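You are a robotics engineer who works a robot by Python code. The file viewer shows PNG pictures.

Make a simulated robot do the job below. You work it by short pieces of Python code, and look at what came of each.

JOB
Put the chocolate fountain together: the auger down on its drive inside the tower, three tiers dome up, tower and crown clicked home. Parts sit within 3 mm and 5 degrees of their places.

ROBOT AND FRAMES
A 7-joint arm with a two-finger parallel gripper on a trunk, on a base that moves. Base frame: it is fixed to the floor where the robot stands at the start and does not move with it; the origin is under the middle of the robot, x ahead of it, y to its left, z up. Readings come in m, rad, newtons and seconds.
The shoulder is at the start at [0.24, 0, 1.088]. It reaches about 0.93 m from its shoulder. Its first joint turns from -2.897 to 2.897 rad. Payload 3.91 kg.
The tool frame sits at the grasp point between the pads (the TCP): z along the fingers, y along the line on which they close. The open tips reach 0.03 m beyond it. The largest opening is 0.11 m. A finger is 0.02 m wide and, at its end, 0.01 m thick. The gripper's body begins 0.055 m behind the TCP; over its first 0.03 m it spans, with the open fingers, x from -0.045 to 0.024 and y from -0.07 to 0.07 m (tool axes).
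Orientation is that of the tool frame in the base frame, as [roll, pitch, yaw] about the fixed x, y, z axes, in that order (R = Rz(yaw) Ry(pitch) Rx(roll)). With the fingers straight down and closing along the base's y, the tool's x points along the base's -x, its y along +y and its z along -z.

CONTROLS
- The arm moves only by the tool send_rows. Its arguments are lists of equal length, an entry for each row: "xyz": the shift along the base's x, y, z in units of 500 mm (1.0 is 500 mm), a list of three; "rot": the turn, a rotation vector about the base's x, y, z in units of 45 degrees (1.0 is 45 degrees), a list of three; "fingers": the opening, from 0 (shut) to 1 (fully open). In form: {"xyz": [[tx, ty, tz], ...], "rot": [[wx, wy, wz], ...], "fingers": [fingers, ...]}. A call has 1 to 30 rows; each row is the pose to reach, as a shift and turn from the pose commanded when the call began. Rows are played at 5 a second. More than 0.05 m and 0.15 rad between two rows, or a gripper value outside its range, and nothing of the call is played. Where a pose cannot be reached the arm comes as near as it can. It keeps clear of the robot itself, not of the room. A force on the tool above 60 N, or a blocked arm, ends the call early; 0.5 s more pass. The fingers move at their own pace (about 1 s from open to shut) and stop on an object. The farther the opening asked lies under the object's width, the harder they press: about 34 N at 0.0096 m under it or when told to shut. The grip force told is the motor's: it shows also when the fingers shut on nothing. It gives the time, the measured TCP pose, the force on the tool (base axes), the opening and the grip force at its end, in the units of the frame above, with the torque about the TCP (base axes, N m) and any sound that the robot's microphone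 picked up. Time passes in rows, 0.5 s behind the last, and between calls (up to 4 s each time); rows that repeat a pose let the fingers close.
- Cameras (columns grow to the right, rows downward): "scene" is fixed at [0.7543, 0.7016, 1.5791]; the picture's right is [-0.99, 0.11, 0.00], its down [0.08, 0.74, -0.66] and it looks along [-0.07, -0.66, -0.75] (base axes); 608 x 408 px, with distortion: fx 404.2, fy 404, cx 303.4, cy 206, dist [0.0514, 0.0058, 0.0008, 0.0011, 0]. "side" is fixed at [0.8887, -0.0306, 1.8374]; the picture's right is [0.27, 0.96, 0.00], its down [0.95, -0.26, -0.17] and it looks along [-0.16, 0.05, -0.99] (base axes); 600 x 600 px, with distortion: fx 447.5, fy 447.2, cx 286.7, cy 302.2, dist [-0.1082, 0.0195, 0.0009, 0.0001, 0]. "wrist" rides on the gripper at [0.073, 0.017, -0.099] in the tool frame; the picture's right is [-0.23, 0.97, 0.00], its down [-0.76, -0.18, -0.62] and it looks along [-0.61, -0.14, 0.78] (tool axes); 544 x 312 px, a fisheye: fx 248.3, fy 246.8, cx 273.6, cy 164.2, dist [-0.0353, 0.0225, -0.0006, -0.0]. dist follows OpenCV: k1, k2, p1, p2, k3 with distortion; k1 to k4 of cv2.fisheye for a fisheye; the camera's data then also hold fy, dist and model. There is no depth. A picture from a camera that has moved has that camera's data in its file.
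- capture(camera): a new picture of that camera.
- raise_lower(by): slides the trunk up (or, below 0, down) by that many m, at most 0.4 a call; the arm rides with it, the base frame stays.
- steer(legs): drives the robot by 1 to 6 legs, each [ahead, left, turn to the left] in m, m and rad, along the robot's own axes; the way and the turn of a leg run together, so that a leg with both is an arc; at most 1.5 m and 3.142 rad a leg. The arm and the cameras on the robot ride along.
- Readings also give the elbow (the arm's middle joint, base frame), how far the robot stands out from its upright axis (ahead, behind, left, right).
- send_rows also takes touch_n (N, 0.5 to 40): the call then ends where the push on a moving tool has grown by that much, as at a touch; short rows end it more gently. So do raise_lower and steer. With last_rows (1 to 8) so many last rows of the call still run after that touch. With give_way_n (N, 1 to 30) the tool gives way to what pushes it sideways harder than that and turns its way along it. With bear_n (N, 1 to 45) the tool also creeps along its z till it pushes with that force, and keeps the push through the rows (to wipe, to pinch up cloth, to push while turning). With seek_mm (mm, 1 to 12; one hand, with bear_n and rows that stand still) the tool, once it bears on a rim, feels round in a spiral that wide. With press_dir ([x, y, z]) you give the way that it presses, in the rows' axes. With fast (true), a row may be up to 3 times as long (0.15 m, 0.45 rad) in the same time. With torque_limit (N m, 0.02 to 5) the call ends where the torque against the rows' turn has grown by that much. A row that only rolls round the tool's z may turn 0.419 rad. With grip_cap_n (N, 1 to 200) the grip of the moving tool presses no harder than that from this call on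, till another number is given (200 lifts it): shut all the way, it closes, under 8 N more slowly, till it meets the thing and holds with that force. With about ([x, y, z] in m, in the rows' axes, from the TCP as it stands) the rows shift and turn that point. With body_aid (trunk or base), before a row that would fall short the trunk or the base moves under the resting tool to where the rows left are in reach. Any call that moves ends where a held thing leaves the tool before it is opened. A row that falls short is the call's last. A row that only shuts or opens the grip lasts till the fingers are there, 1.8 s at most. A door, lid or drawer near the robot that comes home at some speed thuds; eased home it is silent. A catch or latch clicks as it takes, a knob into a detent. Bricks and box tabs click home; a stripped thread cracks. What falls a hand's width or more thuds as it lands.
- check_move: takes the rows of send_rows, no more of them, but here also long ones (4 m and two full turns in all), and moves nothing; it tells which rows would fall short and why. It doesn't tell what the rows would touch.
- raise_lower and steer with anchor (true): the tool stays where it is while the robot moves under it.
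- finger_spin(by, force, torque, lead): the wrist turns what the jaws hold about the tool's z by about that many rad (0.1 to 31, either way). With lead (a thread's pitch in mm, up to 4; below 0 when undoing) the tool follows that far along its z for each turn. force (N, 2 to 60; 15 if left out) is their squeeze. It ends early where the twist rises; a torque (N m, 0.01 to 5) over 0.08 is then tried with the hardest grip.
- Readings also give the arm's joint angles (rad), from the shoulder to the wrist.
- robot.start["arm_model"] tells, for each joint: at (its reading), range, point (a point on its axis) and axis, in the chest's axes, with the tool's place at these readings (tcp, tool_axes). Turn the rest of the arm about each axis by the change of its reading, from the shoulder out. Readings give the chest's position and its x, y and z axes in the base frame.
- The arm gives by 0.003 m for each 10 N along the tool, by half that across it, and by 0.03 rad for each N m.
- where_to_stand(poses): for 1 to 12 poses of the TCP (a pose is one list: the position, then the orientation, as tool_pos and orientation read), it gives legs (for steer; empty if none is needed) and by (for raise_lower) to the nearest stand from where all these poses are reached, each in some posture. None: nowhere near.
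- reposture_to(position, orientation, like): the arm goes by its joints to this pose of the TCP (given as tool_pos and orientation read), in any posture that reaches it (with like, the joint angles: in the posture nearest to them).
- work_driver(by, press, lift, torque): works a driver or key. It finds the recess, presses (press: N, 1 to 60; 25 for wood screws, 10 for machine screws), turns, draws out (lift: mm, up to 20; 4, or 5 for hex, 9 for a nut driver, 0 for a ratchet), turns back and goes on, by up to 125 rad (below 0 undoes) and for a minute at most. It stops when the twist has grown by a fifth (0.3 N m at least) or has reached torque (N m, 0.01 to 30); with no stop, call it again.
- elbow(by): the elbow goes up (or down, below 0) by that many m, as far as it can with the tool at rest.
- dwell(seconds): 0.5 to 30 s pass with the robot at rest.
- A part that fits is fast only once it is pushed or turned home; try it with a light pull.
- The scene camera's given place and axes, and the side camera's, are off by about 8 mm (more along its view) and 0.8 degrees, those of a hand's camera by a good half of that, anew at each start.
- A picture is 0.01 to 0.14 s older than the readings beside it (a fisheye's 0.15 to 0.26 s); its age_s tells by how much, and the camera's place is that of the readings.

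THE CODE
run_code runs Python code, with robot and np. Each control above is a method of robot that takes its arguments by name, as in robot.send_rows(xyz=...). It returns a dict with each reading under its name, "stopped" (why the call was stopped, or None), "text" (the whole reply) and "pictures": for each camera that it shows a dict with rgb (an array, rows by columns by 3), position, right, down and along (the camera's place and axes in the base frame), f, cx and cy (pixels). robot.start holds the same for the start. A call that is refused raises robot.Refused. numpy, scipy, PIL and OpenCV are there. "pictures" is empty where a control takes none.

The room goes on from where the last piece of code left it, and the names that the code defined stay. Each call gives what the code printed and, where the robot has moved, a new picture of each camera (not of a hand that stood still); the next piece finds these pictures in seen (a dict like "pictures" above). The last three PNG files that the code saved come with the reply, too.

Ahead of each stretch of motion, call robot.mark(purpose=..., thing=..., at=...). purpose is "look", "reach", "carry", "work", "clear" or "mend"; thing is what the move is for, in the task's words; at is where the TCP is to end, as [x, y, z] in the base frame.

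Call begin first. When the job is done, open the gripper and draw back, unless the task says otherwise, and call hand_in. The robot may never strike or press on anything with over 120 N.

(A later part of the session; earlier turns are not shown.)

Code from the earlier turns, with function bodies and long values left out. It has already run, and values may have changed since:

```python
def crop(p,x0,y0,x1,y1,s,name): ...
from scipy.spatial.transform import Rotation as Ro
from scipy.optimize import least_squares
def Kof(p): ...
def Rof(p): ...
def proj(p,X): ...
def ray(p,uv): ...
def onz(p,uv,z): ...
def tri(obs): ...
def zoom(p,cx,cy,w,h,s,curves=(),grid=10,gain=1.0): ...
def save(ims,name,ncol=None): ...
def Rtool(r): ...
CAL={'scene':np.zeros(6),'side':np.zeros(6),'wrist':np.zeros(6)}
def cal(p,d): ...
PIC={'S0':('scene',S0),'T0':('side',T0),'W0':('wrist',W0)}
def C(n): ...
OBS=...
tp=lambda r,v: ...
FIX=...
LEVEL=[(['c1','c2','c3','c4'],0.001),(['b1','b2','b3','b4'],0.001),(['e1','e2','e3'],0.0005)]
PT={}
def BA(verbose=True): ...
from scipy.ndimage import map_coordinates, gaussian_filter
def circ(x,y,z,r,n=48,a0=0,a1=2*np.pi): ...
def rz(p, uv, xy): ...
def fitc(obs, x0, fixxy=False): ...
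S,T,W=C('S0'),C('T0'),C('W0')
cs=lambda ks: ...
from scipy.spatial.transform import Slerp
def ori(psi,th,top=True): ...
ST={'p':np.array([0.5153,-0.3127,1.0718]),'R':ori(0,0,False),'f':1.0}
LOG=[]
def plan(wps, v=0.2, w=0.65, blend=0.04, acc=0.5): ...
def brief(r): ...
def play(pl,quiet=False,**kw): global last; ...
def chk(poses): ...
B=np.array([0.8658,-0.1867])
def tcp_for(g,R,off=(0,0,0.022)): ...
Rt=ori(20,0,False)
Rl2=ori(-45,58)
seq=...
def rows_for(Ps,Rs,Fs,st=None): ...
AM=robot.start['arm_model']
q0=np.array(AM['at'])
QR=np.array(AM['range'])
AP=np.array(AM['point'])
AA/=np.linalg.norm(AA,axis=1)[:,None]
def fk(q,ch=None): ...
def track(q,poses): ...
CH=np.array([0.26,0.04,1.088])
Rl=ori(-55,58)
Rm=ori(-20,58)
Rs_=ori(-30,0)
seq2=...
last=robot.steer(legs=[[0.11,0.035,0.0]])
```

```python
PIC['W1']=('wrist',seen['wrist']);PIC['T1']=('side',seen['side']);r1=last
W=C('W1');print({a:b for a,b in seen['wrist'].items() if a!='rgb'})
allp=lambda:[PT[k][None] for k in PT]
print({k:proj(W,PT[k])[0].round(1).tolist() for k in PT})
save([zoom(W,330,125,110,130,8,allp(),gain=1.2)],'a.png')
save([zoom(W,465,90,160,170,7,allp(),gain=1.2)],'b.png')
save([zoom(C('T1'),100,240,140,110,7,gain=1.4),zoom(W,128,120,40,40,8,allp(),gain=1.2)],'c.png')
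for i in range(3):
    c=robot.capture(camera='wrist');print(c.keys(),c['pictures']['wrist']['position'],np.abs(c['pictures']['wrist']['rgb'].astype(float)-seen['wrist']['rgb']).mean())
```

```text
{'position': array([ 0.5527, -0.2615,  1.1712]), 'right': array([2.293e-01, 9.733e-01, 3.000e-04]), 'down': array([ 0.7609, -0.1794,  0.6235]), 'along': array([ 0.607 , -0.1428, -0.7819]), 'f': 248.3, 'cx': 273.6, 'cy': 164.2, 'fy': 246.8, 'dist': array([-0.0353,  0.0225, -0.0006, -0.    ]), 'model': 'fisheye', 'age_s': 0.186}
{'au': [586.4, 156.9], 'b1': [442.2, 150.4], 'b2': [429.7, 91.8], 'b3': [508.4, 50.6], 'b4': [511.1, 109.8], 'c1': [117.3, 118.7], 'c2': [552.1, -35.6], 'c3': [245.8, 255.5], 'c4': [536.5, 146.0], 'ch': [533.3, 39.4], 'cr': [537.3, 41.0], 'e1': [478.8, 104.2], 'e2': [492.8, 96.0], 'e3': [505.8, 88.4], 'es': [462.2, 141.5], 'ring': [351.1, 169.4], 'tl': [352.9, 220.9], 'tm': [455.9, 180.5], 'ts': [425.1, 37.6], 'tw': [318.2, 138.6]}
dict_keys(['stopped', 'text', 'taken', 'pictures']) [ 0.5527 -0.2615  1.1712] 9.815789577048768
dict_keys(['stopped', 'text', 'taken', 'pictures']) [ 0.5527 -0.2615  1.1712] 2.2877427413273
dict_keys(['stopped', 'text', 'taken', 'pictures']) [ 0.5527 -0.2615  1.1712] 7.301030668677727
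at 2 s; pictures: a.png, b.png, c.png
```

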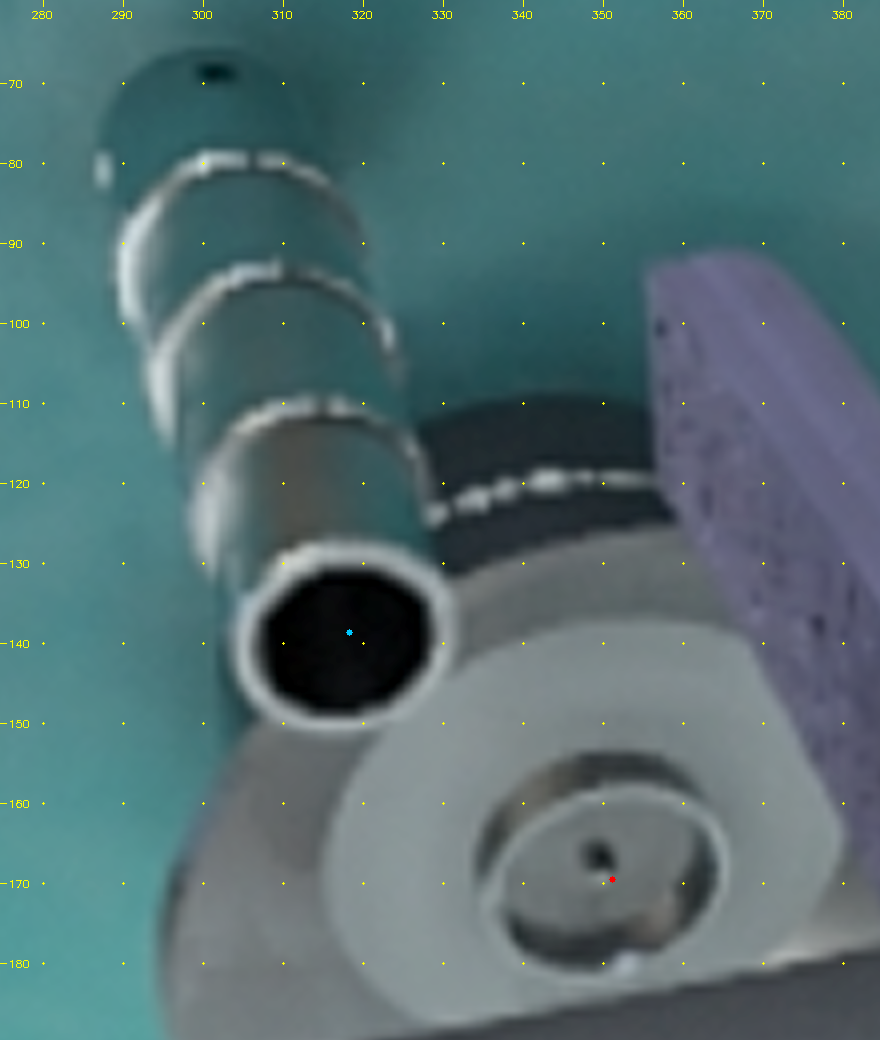

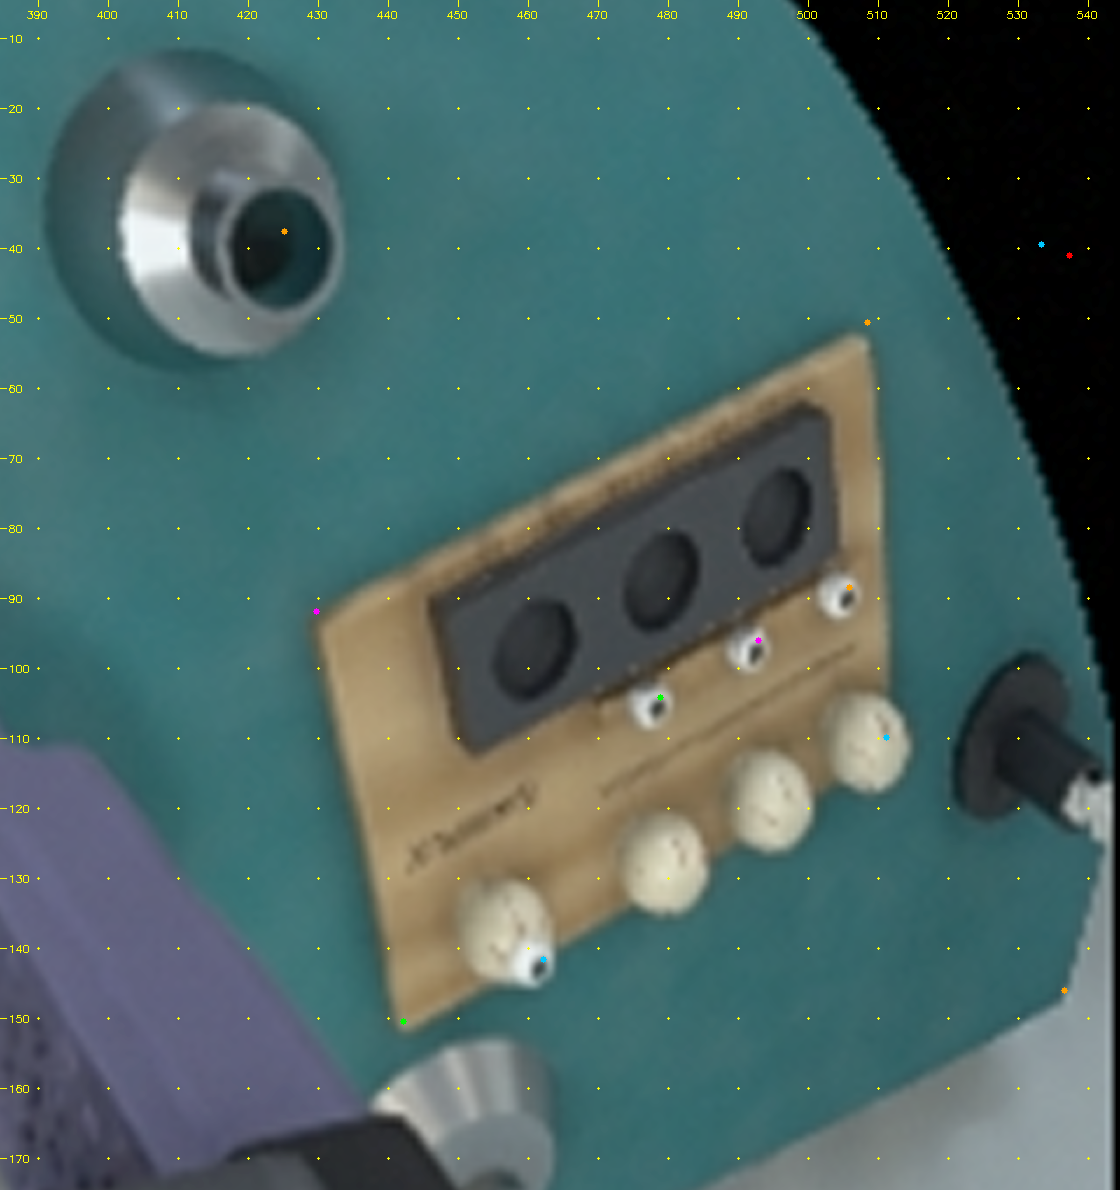

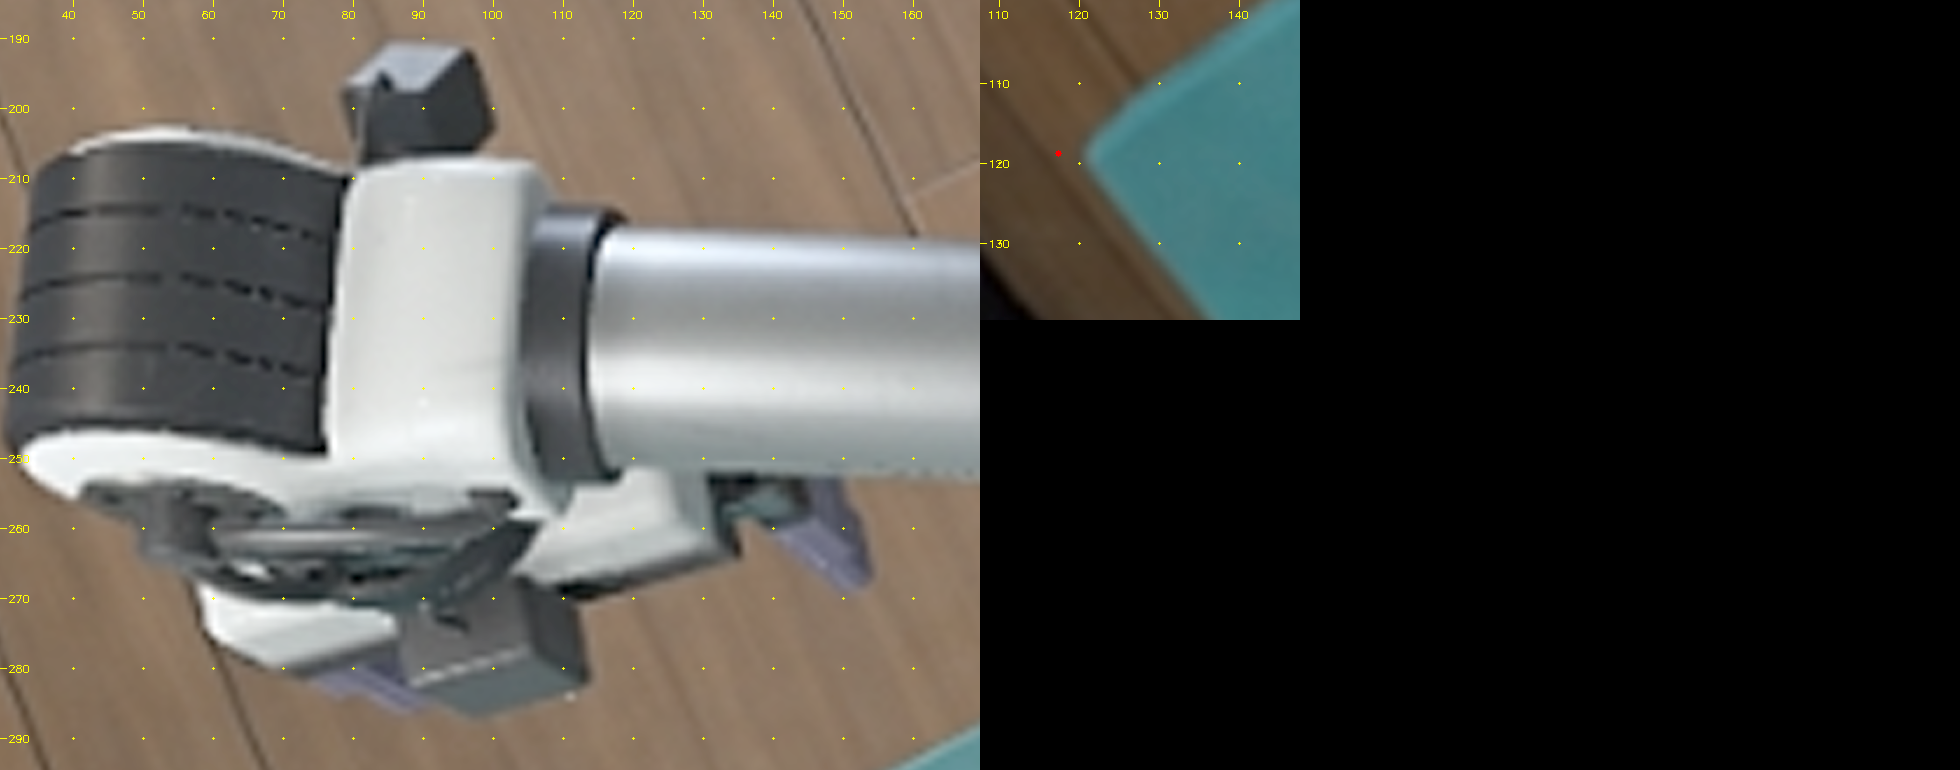

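```python
OBS+=[('W1','tw',(317.8,139.8),.3),('W1','ring',(350.4,170.0),.3),('W1','ts',(424.9,40.1),.35),('W1','e1',(478.3,105.6),.35),('W1','e2',(492.4,97.6),.35),('W1','e3',(505.5,89.9),.35),('W1','es',(461.5,142.7),.35),
('W1','b1',(441.8,152),.7),('W1','b2',(429.8,94),.7),('W1','b3',(508.3,52.5),.7),('W1','c1',(120.7,119),.7),('W1','c4',(536.8,147.3),1.)]
PN={}
def C(n):
    return cal(PIC[n][1],CAL[PIC[n][0]]+PN.get(n,0))
ALIGN=[]
def BA(verbose=True):
    names=sorted({o[1] for o in OBS})
    for k in names:
        if k not in PT: PT[k]=tri([(C(o[0]),o[2]) for o in OBS if o[1]==k])[0]
    cams=['scene','side','wrist'];used={o[0] for o in OBS}|{o[0] for o in FIX};wn=[n for n in PIC if PIC[n][0]=='wrist' and n in used];N=18+3*len(names)
    x0=np.r_[np.concatenate([CAL[c] for c in cams]),np.concatenate([PT[k] for k in names]),np.concatenate([PN.get(n,np.zeros(6)) for n in wn])]
    idx={k:i for i,k in enumerate(names)}
    sig=np.r_[[.005,.005,.008,.009,.009,.009]*2,[.003,.003,.005,.005,.005,.005]]
    sn=np.tile([.0005]*3+[.001]*3,len(wn))
    byp={n:[o for o in OBS if o[0]==n] for n in PIC}
    def f(x,show=False):
        X=x[18:N].reshape(-1,3);res=[x[:18]/sig,x[N:]/sn]
        for n in PIC:
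            if n not in used: continue
            d=x[6*cams.index(PIC[n][0]):][:6]
            if n in wn: d=d+x[N+6*wn.index(n):][:6]
            c=cal(PIC[n][1],d);o=byp[n]
            if o:
                e=proj(c,X[[idx[a[1]] for a in o]])-np.array([a[2] for a in o])
                res.append((e/np.array([a[3] for a in o])[:,None]).ravel())
                if show: print(n,{a[1]:tuple(np.round(b,1).tolist()) for a,b in zip(o,e) if np.abs(b).max()>0.5})
            for a in FIX:
                if a[0]==n:
                    e=proj(c,a[1])[0]-a[2];res.append(e/a[3])
                    if show: print(' fix',n,e.round(1))
        for g,s in LEVEL:
            z=X[[idx[k] for k in g],2];res.append((z-z.mean())/s)
        for k,dirn,val,s in ALIGN:
            e=X[idx[k]]@dirn-val;res.append([e/s])
            if show: print(' align',k,round(e,4))
        return np.concatenate(res)
    s=least_squares(f,x0,x_scale=0.01,loss='soft_l1',f_scale=2.)
    f(s.x,verbose)
    cov=np.linalg.inv(s.jac.T@s.jac);sd=np.sqrt(np.diag(cov))
    for i,c in enumerate(cams): CAL[c]=s.x[6*i:6*i+6].copy();print(c,CAL[c].round(4),sd[6*i:6*i+6].round(4))
    for i,n in enumerate(wn): PN[n]=s.x[N+6*i:][:6].copy()
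    if verbose: print({n:(PN[n]*1e3).round(1).tolist() for n in wn})
    for k in names:
        PT[k]=s.x[18+3*idx[k]:][:3].copy()
        if verbose: print(k,PT[k].round(4),sd[18+3*idx[k]:][:3].round(4))
BA()
```

```text
S0 {'c1': (-0.7, 0.1)}
T0 {}
 fix T0 [-0.5 -0.3]
 fix T0 [ 0.4 -0.7]
W0 {'b2': (0.4, 0.7)}
 fix W0 [ 1.6 -0.7]
 fix W0 [-0.5  3. ]
W1 {'c1': (-0.6, 0.1)}
scene [-0.0036  0.0054 -0.0009  0.0107  0.0143  0.0032] [0.0036 0.004  0.0056 0.0032 0.0031 0.0037]
side [-0.0033 -0.0003 -0.003   0.0065 -0.0037  0.0042] [0.0039 0.0032 0.0042 0.0036 0.004  0.0033]
wrist [ 0.0034  0.0037 -0.0026  0.0006  0.0073 -0.0004] [0.001  0.0012 0.0018 0.0036 0.0035 0.003 ]
{'W0': [0.1, 0.6, 0.3, 0.8, 0.5, -0.7], 'W1': [0.0, -0.5, -0.3, -0.8, -0.3, 0.7]}
au [0.862  0.4329 0.9759] [0.003  0.0039 0.0028]
b1 [0.9457 0.085  0.7453] [0.0031 0.0028 0.0034]
b2 [0.777  0.0234 0.745 ] [0.0024 0.0023 0.0033]
b3 [0.687  0.2677 0.7455] [0.0026 0.0033 0.0033]
b4 [0.8553 0.3297 0.7451] [0.0032 0.0037 0.0034]
c1 [ 0.6847 -0.6561  0.7342] [0.0023 0.0044 0.0042]
c2 [0.4474 0.462  0.7343] [0.0035 0.0042 0.0042]
c3 [ 1.2734 -0.5317  0.7342] [0.0049 0.0047 0.0042]
c4 [1.0346 0.5865 0.7343] [0.0046 0.0059 0.0042]
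ch [0.653  0.3654 0.7505] [0.0028 0.0036 0.0037]
cr [0.6532 0.3659 0.7637] [0.0028 0.0036 0.0036]
e1 [0.8127 0.165  0.7627] [0.0026 0.0028 0.0031]
e2 [0.7953 0.2122 0.7626] [0.0026 0.003  0.0031]
e3 [0.778  0.2593 0.7627] [0.0027 0.0032 0.0031]
es [0.8946 0.1116 0.7853] [0.0027 0.0026 0.0031]
ring [ 0.8687 -0.1871  0.8296] [0.0022 0.0017 0.0029]
tl [ 1.0931 -0.1746  0.7857] [0.0034 0.0025 0.0036]
tm [1.0284 0.1311 0.7846] [0.0033 0.0029 0.0034]
ts [ 0.6489 -0.016   0.7849] [0.0018 0.0018 0.0028]
tw [ 0.7068 -0.2466  0.9495] [0.0014 0.0011 0.0022]
at 2 s; pictures: none, as the robot has not moved
```

```python
ST.update(p=np.array([0.6256,-0.2788,1.072]),R=Ro.from_rotvec([0,0,-0.0015]).as_matrix()@ori(0,0,False),f=1.0)
CH=np.array([0.25,0.0345,1.088])
robot.mark(purpose="reach",thing="tower",at=[0.7068,-0.2466,0.944])
pl=plan([([0.7068,-0.2466,1.015],Rt,0.62),([0.7068,-0.2466,0.994],None,0.55)],v=0.16,blend=0.03)
r2=play(pl)
```

```text
stopped: None
time: 3.7
tool_pos: [0.7073, -0.2469, 0.9927]
orientation: [-3.141, 0.004, -2.791]
contact_force: [0.5, -0.4, -0.2]
torque: [-0.05, -0.02, 0.04]
finger_gap: 0.0596
grasp_force: 0.0
joint angles: [-0.328, 1.796, 1.435, 1.936, 1.314, 1.616, 1.161]
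elbow: [0.6941, 0.1123, 1.171]
joints allow a turn about the tool's z of: [1.745, -4.189]
trunk travel left (down, up): [-0.603, 0.079]
robot x, y, heading: [0.1098, 0.0357, 0.001]
stands out: [0.666, 0.34, 0.34, 0.342]
chest position: [0.2504, 0.0344, 1.0881]
chest axes: [[1.0, -0.0017, 0.0], [0.0017, 1.0, 0.0], [0.0, 0.0, 1.0]]
cmd [ 0.7068 -0.2466  0.994 ] err mm [ 0.5 -0.3 -1.3] rot err [ 0.0008 -0.004   0.0015]
at 4 s; pictures: scene, wrist, side
```

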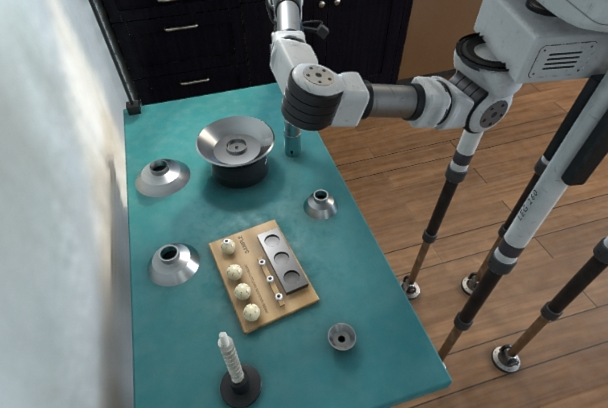

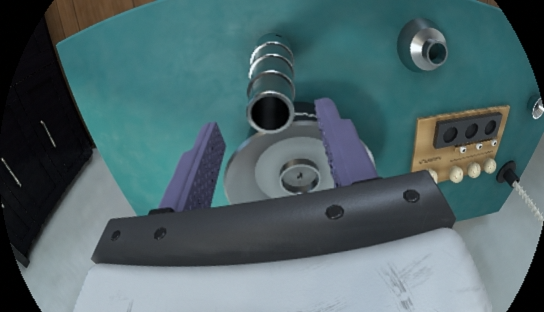

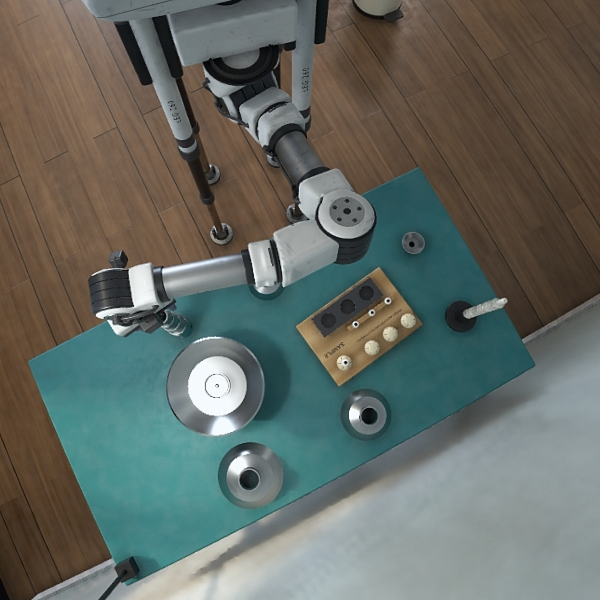

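```python
def cap(cam,name,n=4):
    ps=[robot.capture(camera=cam)['pictures'][cam] for i in range(n)]
    p=dict(ps[-1]);p['rgb']=np.clip(np.mean([a['rgb'].astype(float) for a in ps],0)+.5,0,255).astype(np.uint8)
    PIC[name]=(cam,p);return C(name)
W=cap('wrist','W2')
print({k:proj(W,PT[k])[0].round(1).tolist() for k in PT})
def fing(r):
    g=r['finger_gap']/2
    return np.array([tp(r,[x,s*g,z]) for s in(-1,1) for x in(-.01,0,.01) for z in (.03,.02,.01,0)])
save([zoom(W,272,115,150,170,6,allp()+[fing(r2)],gain=1.2)],'a.png')
save([zoom(W,465,100,160,180,6,allp(),gain=1.2)],'b.png')
save([zoom(W,300,176,50,44,14,allp(),gain=1.1),zoom(W,271,111,56,50,12,allp(),gain=1.1),zoom(W,62,47,40,40,8,allp(),gain=1.2)],'c.png')
```

```text
{'au': [553.7, 235.3], 'b1': [408.1, 188.8], 'b2': [418.1, 119.0], 'b3': [509.7, 105.5], 'b4': [490.4, 167.3], 'c1': [55.6, 44.9], 'c2': [573.5, 41.2], 'c3': [158.0, 244.5], 'c4': [498.5, 210.7], 'ch': [535.2, 103.9], 'cr': [539.0, 106.8], 'e1': [464.0, 150.1], 'e2': [480.3, 146.4], 'e3': [495.0, 143.0], 'es': [434.7, 185.0], 'ring': [300.2, 179.9], 'tl': [284.9, 240.2], 'tm': [412.9, 225.2], 'ts': [437.8, 53.2], 'tw': [270.5, 114.3]}
at 4 s; pictures: a.png, b.png
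```

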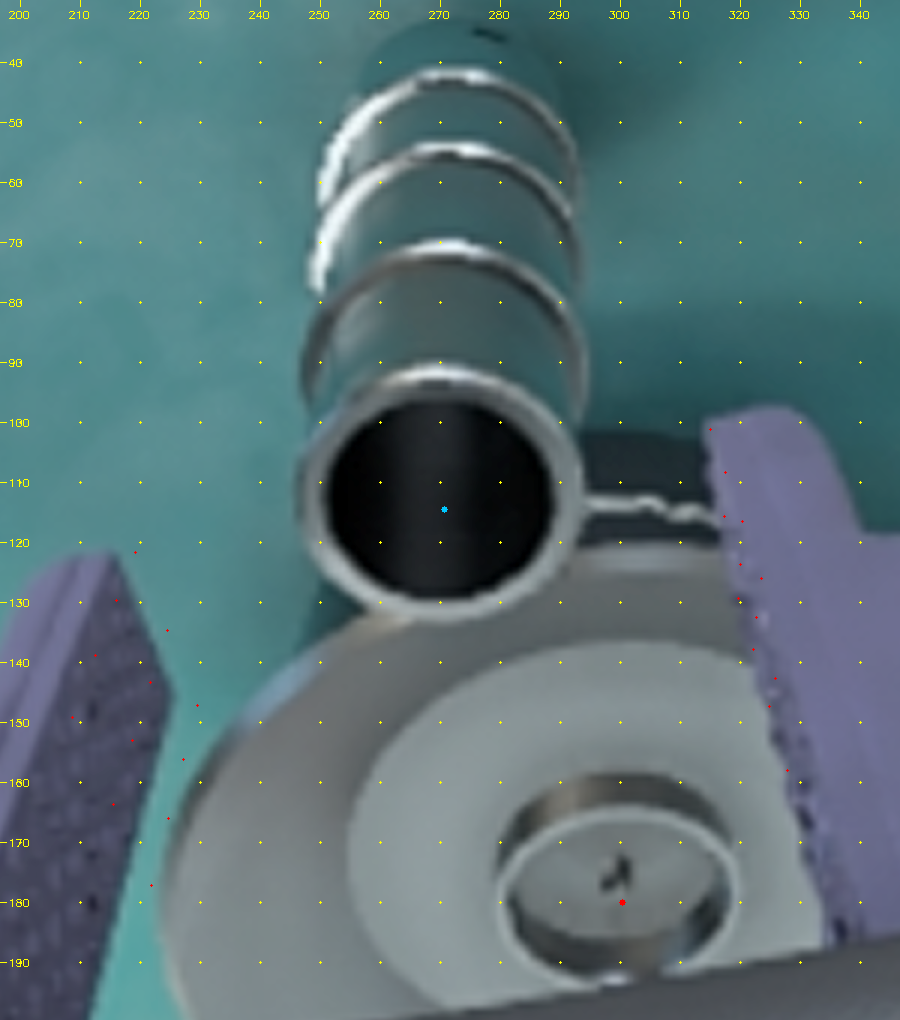

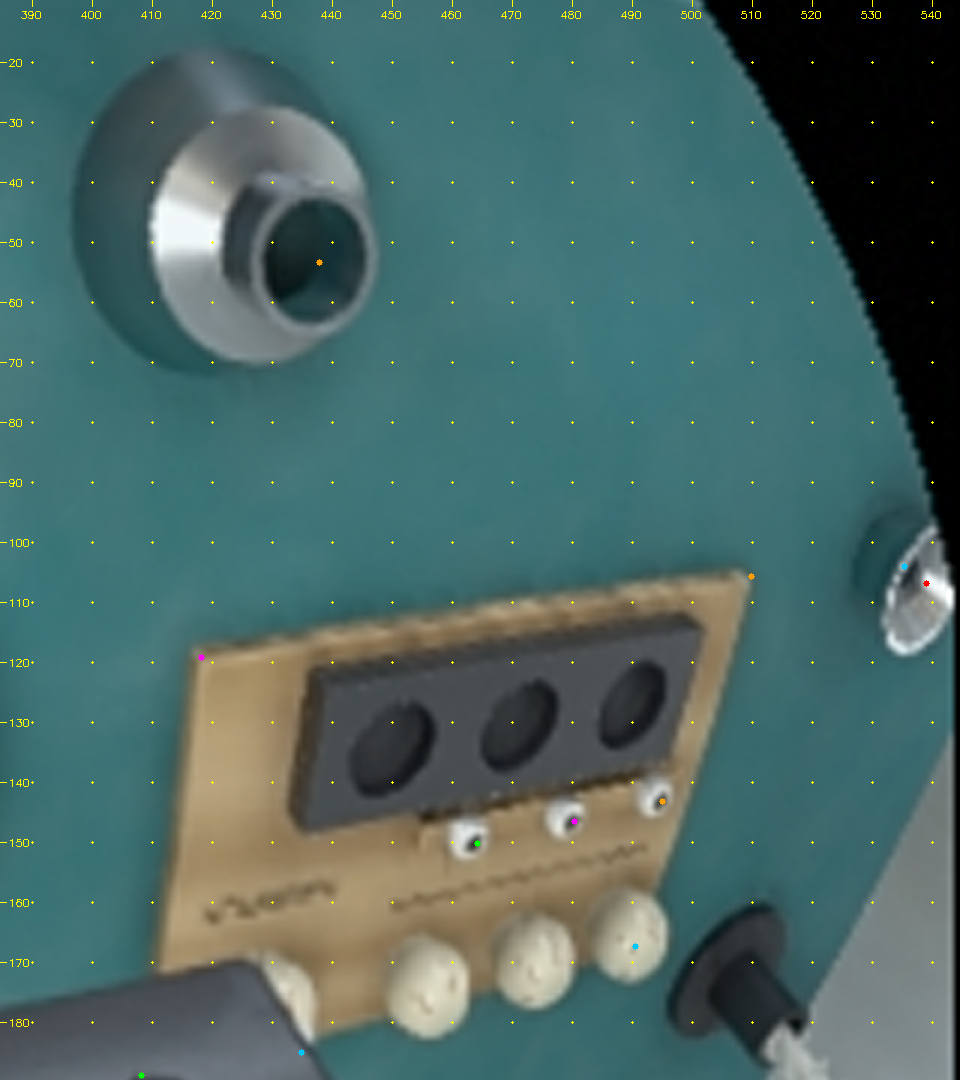

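View /workdir/runs/start0/c.png

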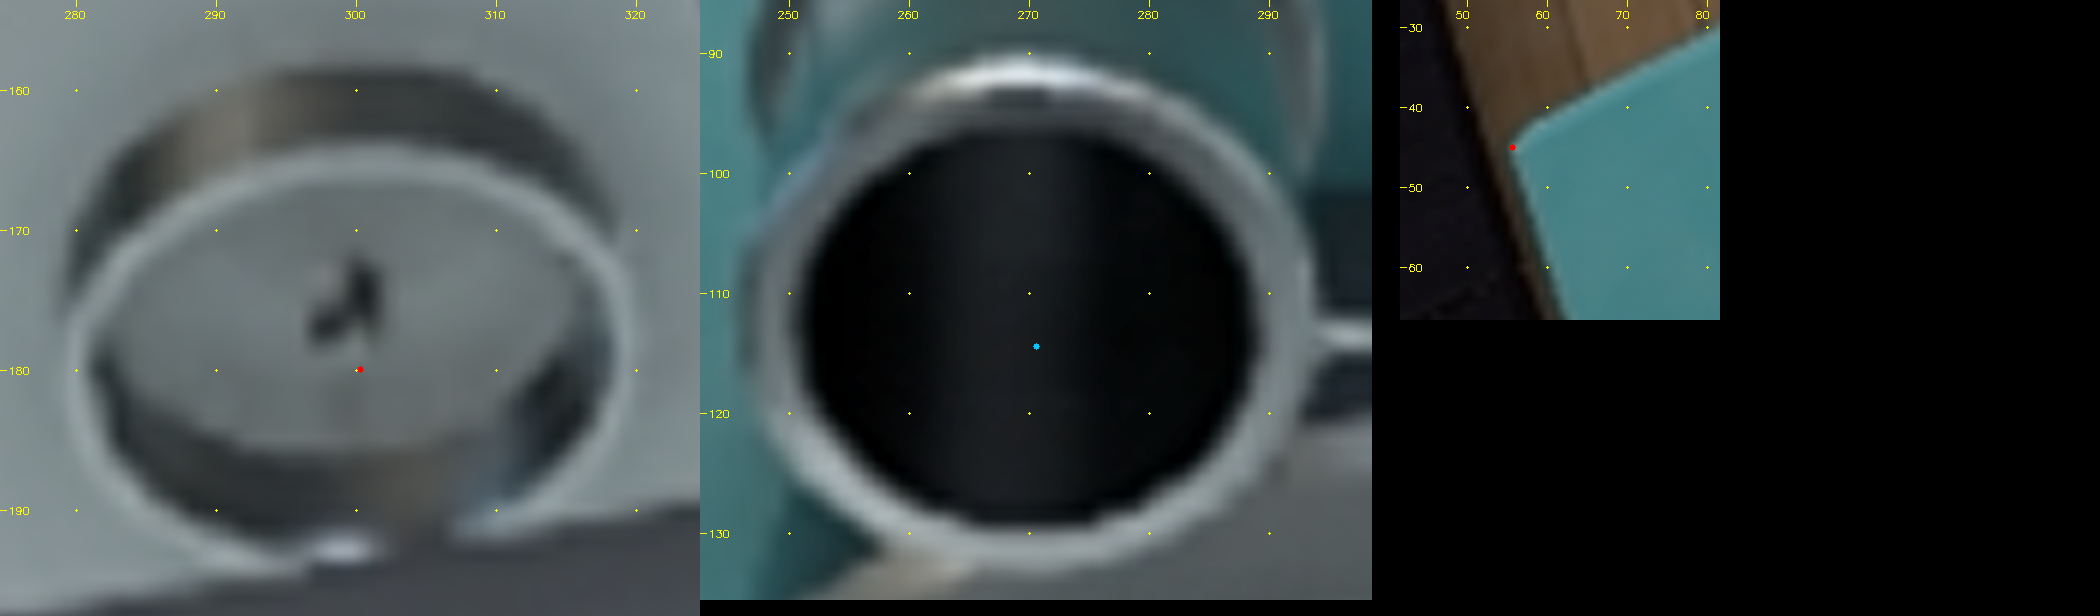

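```python
def edgefit(p,c,pol=1,win=0.002,n=72,it=3,mask=None,ch=None):
    # c=(x,y,z,r); pol=+1: brighter outward
    im=p['rgb'].astype(float);g=gaussian_filter(im.mean(2) if ch is None else im@np.array(ch),0.5);x,y,z,r=c
    a=np.linspace(0,2*np.pi,n,endpoint=False)
    for k in range(it):
        rs=np.linspace(r-win,r+win,41);E=[];Wt=[]
        for t in a:
            X=np.c_[x+rs*np.cos(t),y+rs*np.sin(t),np.full(41,z)];uv=proj(p,X)
            if mask is not None and not mask(uv[20]): continue
            v=map_coordinates(g,[uv[:,1],uv[:,0]],order=3,prefilter=False,mode='nearest');d=np.gradient(v)/np.linalg.norm(uv[21]-uv[20]);d=np.abs(d) if pol==0 else d*pol
            i=np.argmax(d)
            if 1<i<39 and d[i]>2: E.append(X[i,:2]);Wt.append(min(d[i],25)/25)
        E=np.array(E);Wt=np.array(Wt)
        s=least_squares(lambda q:Wt*(np.linalg.norm(E-q[:2],axis=1)-q[2]),[x,y,r],loss='cauchy',f_scale=0.0003);x,y,r=s.x
    return np.array([x,y,z,r]),proj(p,[x,y,z])[0],len(E),float(np.median(np.abs(s.fun)))
def setobs(n,k,uv,s):
    global OBS
    OBS=[o for o in OBS if not(o[0]==n and o[1]==k)]+[(n,k,tuple(uv),s)]
def auto(n,k,r,pol=1,win=0.002,s=0.25,use=True,**kw):
    c,uv,m,e=edgefit(C(n),[*PT[k],r],pol,win,**kw);old=[o[2] for o in OBS if o[0]==n and o[1]==k]
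    print(n,k,c.round(4),uv.round(2),m,round(e*1e3,2),np.round(old,1).tolist())
    if use: setobs(n,k,uv,s)
    return c
for n in('T0','W1','W2'): auto(n,'tw',.0125,win=.0025)
for n in('T0','S0','W0','W1','W2'): auto(n,'ts',.016,win=.0025)
for n in('T0','S0'): auto(n,'tm',.019,win=.0025);auto(n,'tl',.0223,win=.0025);auto(n,'ch',.007,win=.003)
PT['floor']=PT['ring']-[0,0,.013]
for n in('T0','S0','W1','W2'): auto(n,'floor',.0666,-1 if n!='S0' else 0,win=.003,s=.25 if n!='S0' else .5)
OBS+=[('W2','ring',(299.6,179.5),.5),('W2','e1',(463.6,150.0),.35),('W2','e2',(479.7,146.5),.35),('W2','e3',(494.5,143.1),.35),('W2','b2',(417.3,119),.7),('W2','b3',(509.5,105.7),.7),('W2','c1',(55.3,45),.7)]
BA()
```

```text
T0 tw [ 0.7068 -0.2469  0.9495  0.0123] [159.6  316.22] 72 0.12 [[159.7, 316.2]]
W1 tw [ 0.7069 -0.2468  0.9495  0.0124] [317.63 139.89] 72 0.12 [[317.8, 139.8]]
W2 tw [ 0.7062 -0.2471  0.9495  0.0127] [269.75 113.4 ] 72 0.01 []
T0 ts [ 0.6474 -0.0163  0.7849  0.0171] [265.56 276.92] 58 0.21 [[265.8, 277.2]]
S0 ts [ 0.6492 -0.0156  0.7849  0.015 ] [320.51 194.36] 72 0.13 [[320.6, 194.3]]
W0 ts [ 0.649  -0.016   0.7849  0.0155] [437.54  93.97] 72 0.23 [[437.5, 93.8]]
W1 ts [ 0.6493 -0.0164  0.7849  0.0159] [424.7   40.07] 72 0.12 [[424.9, 40.1]]
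W2 ts [ 0.649  -0.0173  0.7849  0.0161] [437.13  53.07] 72 0.12 []
T0 tm [1.0283 0.1308 0.7846 0.019 ] [369.14 415.71] 70 0.13 [[369.3, 415.7]]
T0 tl [ 1.0928 -0.1752  0.7857  0.0222] [248.56 479.49] 71 0.16 [[248.8, 479.5]]
T0 ch [0.653  0.365  0.7505 0.007 ] [411.23 243.9 ] 72 0.14 [[411.4, 243.9]]
S0 tm [1.0293 0.1307 0.7846 0.0185] [168.19 252.28] 72 0.13 [[168.6, 252.4]]
S0 tl [ 1.0945 -0.1744  0.7857  0.0226] [157.68 165.26] 64 0.4 [[158.1, 165.2]]
S0 ch [0.6531 0.365  0.7505 0.0069] [341.12 338.54] 72 0.15 [[341.2, 338.7]]
T0 floor [ 0.868  -0.1878  0.8166  0.0668] [216.75 385.36] 72 0.16 []
S0 floor [ 0.8685 -0.1891  0.8166  0.0663] [236.65 148.12] 58 0.2 []
W1 floor [ 0.8693 -0.1872  0.8166  0.0664] [348.94 165.94] 43 0.13 []
W2 floor [ 0.8683 -0.1883  0.8166  0.0661] [298.83 173.8 ] 38 0.12 []
S0 {'c1': (-0.9, 0.2)}
T0 {}
 fix T0 [-0.6 -0.4]
 fix T0 [ 0.3 -0.7]
W0 {'b2': (0.3, 0.8)}
 fix W0 [ 2.  -0.8]
 fix W0 [-0.1  2.7]
W1 {'c1': (-0.6, 0.4)}
W2 {}
scene [-0.0055  0.0068 -0.0001  0.0095  0.0129  0.0028] [0.0035 0.0039 0.0047 0.0031 0.0031 0.0033]
side [-0.0027 -0.0013 -0.0032  0.0082 -0.0031  0.0036] [0.0037 0.0031 0.0035 0.0033 0.0036 0.0031]
wrist [ 0.0033  0.0041 -0.0027 -0.0001  0.0078 -0.001 ] [0.0009 0.0011 0.0016 0.0029 0.0028 0.0027]
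{'W0': [-0.0, 0.5, 0.4, 0.8, 0.8, -0.7], 'W1': [-0.0, -0.7, -0.3, -0.8, 0.2, 0.3], 'W2': [0.1, 0.3, -0.1, 0.0, -0.7, 0.3]}
au [0.8628 0.4329 0.9757] [0.0025 0.0033 0.0025]
b1 [0.9463 0.0847 0.7449] [0.0025 0.0024 0.0029]
b2 [0.7776 0.023  0.7445] [0.0019 0.0019 0.0029]
b3 [0.6877 0.2677 0.7452] [0.0021 0.0028 0.0029]
b4 [0.8561 0.3294 0.7447] [0.0027 0.0032 0.003 ]
c1 [ 0.6847 -0.6574  0.7335] [0.0021 0.0039 0.0036]
c2 [0.4484 0.4618 0.7337] [0.0031 0.0035 0.0036]
c3 [ 1.2742 -0.5333  0.7335] [0.0043 0.004  0.0036]
c4 [1.0358 0.5865 0.7337] [0.0039 0.005  0.0036]
ch [0.654  0.3648 0.7501] [0.0023 0.003  0.0031]
cr [0.6542 0.3657 0.7634] [0.0023 0.003  0.0032]
e1 [0.8133 0.1648 0.7623] [0.002  0.0023 0.0027]
e2 [0.7961 0.2119 0.7622] [0.0021 0.0024 0.0027]
e3 [0.7788 0.2591 0.7623] [0.0021 0.0026 0.0027]
es [0.8952 0.1113 0.7847] [0.0022 0.0022 0.0027]
floor [ 0.8685 -0.188   0.8171] [0.0018 0.0014 0.0025]
ring [ 0.8691 -0.1876  0.829 ] [0.0018 0.0014 0.0025]
tl [ 1.0942 -0.1757  0.7847] [0.0028 0.002  0.0031]
tm [1.0293 0.1305 0.7845] [0.0026 0.0025 0.0029]
ts [ 0.6492 -0.0164  0.7845] [0.0014 0.0014 0.0024]
tw [ 0.707 -0.247  0.949] [0.0012 0.001  0.0019]
at 4 s; pictures: none, as the robot has not moved
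```

```python
def then(pl,f,n=1):
    return pl[0]+[pl[0][-1]]*n,pl[1]+[pl[1][-1]]*n,pl[2]+[f]*n
pl=then(plan([([0.7065,-0.2467,0.9445],None,0.40)],v=0.09),0.0,1)
r3=play(pl)
```

```text
stopped: None
time: 6.1
tool_pos: [0.7062, -0.2475, 0.9438]
orientation: [-3.141, 0.003, -2.79]
contact_force: [1.0, -0.5, 2.5]
torque: [-0.06, -0.01, 0.01]
finger_gap: 0.0316
grasp_force: 33.9
joint angles: [-0.326, 1.74, 1.52, 1.967, 1.398, 1.553, 1.145]
elbow: [0.6974, 0.1144, 1.1505]
joints allow a turn about the tool's z of: [1.745, -4.189]
trunk travel left (down, up): [-0.603, 0.079]
robot x, y, heading: [0.1098, 0.0357, 0.001]
stands out: [0.667, 0.34, 0.34, 0.342]
chest position: [0.2504, 0.0343, 1.0881]
chest axes: [[1.0, -0.0018, 0.0001], [0.0018, 1.0, 0.0], [-0.0001, 0.0, 1.0]]
cmd [ 0.7065 -0.2467  0.9445] err mm [-0.3 -0.8 -0.7] rot err [ 0.0005 -0.003   0.0025]
at 6 s; pictures: scene, wrist, side
```

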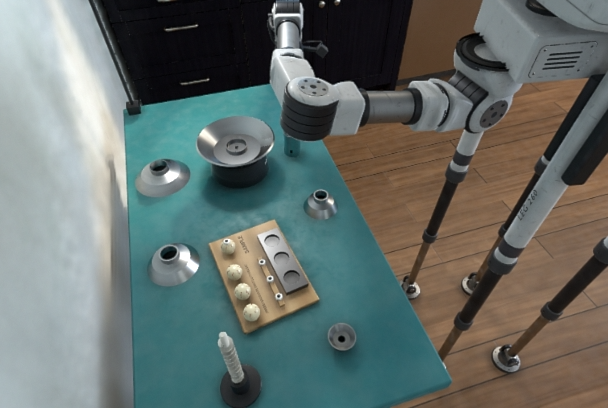

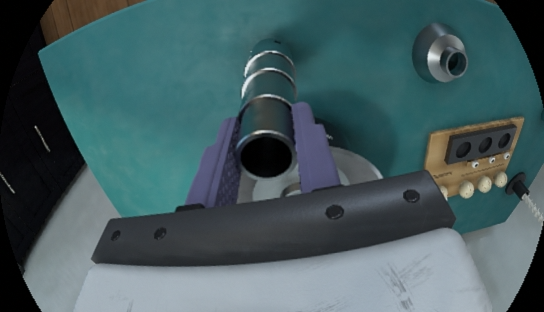

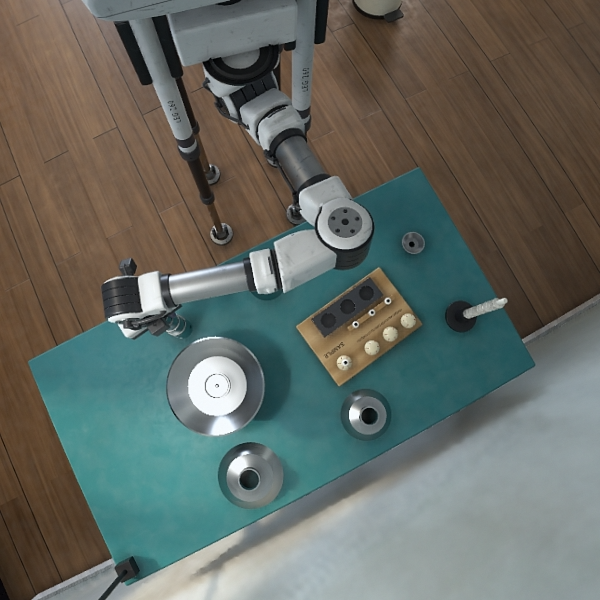

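```python
W=cap('wrist','W3')
auto('W3','tw',.0126,win=.002,use=False);auto('W3','ts',.016,win=.0025)
robot.mark(purpose="carry",thing="tower",at=[0.8683,-0.1875,1.026])
pl=plan([([0.7065,-0.2467,1.088],None,None),([0.8683,-0.1875,1.088],None,None),([0.8683,-0.1875,1.046],None,None)],v=0.17,blend=0.035)
r4=play(pl)
```

```text
W3 tw [ 0.7068 -0.2503  0.949   0.0139] [265.2 156.1] 66 0.28 []
W3 ts [ 0.6495 -0.018   0.7845  0.0162] [456.88  63.6 ] 72 0.12 []
stopped: None
time: 9.5
tool_pos: [0.8682, -0.1876, 1.0457]
orientation: [3.14, 0.003, -2.79]
contact_force: [-0.9, 0.1, -1.9]
torque: [0.01, 0.0, 0.0]
finger_gap: 0.0316
grasp_force: 33.5
joint angles: [-0.346, 1.808, 1.415, 1.45, 1.353, 1.751, 1.646]
elbow: [0.6897, 0.12, 1.1766]
joints allow a turn about the tool's z of: [1.222, -4.712]
trunk travel left (down, up): [-0.603, 0.079]
robot x, y, heading: [0.1098, 0.0357, 0.001]
stands out: [0.806, 0.34, 0.34, 0.34]
chest position: [0.2505, 0.0343, 1.0881]
chest axes: [[1.0, -0.0017, -0.0001], [0.0017, 1.0, 0.0], [0.0001, 0.0, 1.0]]
cmd [ 0.8683 -0.1875  1.046 ] err mm [-0.1 -0.1 -0.3] rot err [ 0.0025 -0.0023  0.0025]
at 9 s; pictures: scene, wrist, side
```

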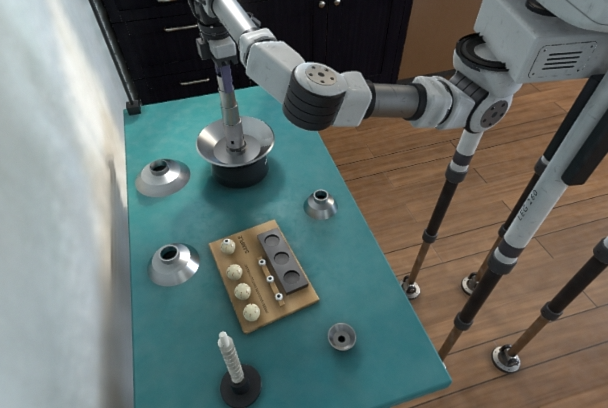

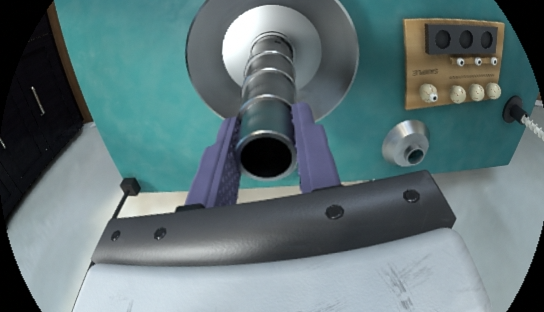

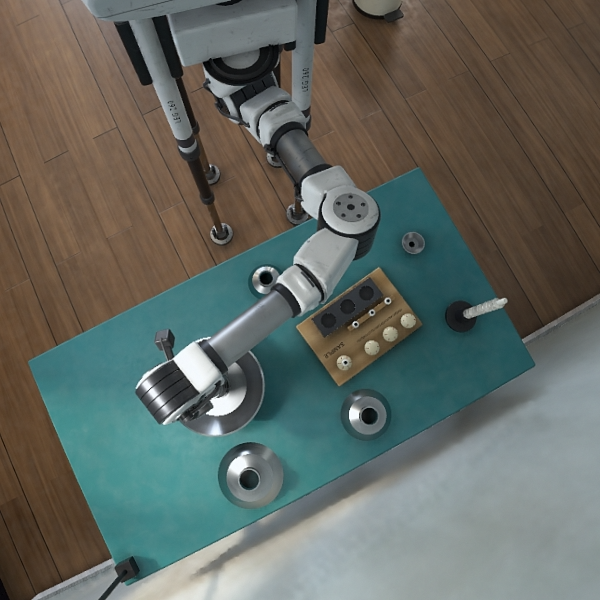

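```python
W=cap('wrist','W4');S=cap('scene','S4');T=cap('side','T4')
auto('W4','floor',.0666,-1,win=.004);auto('W4','tl',.0223,win=.003,use=False)
B=(PT['floor'][:2]+PT['ring'][:2])/2
cv=[circ(*B,.829,.0293),circ(*B,.837,.025),circ(*B,.817,.0666)]
save([zoom(W,272,60,70,70,10,gain=1.1),zoom(W,272,60,70,70,10,cv,gain=1.1),zoom(S,236,140,50,50,14),zoom(S,236,140,50,50,14,cv)],'a.png',2)
save([zoom(W,450,95,150,170,6,allp(),gain=1.2),zoom(C('W3'),268,110,100,170,6,[circ(*PT['tw'],.0126),fing(r3)],gain=1.2)],'b.png')
print({k:proj(W,PT[k])[0].round(1).tolist() for k in PT})
```

```text
W4 floor [ 0.8672 -0.1885  0.8171  0.0667] [271.38  52.08] 64 0.13 []
W4 tl [ 1.0704 -0.1765  0.7847  0.0475] [265.59 158.18] 49 0.13 []
{'au': [576.4, 166.0], 'b1': [405.2, 109.8], 'b2': [403.2, 19.3], 'b3': [503.5, 22.9], 'b4': [494.1, 97.9], 'c1': [47.9, -30.2], 'c2': [562.2, -29.0], 'c3': [131.3, 193.7], 'c4': [507.5, 164.7], 'ch': [531.2, 27.4], 'cr': [535.7, 29.1], 'e1': [461.2, 62.8], 'e2': [478.7, 62.2], 'e3': [494.4, 61.9], 'es': [434.2, 98.4], 'ring': [271.8, 55.4], 'tl': [264.8, 168.1], 'tm': [415.6, 157.3], 'ts': [408.3, -59.4], 'tw': [215.3, -103.1], 'floor': [271.6, 53.0]}
at 9 s; pictures: a.png, b.png
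```

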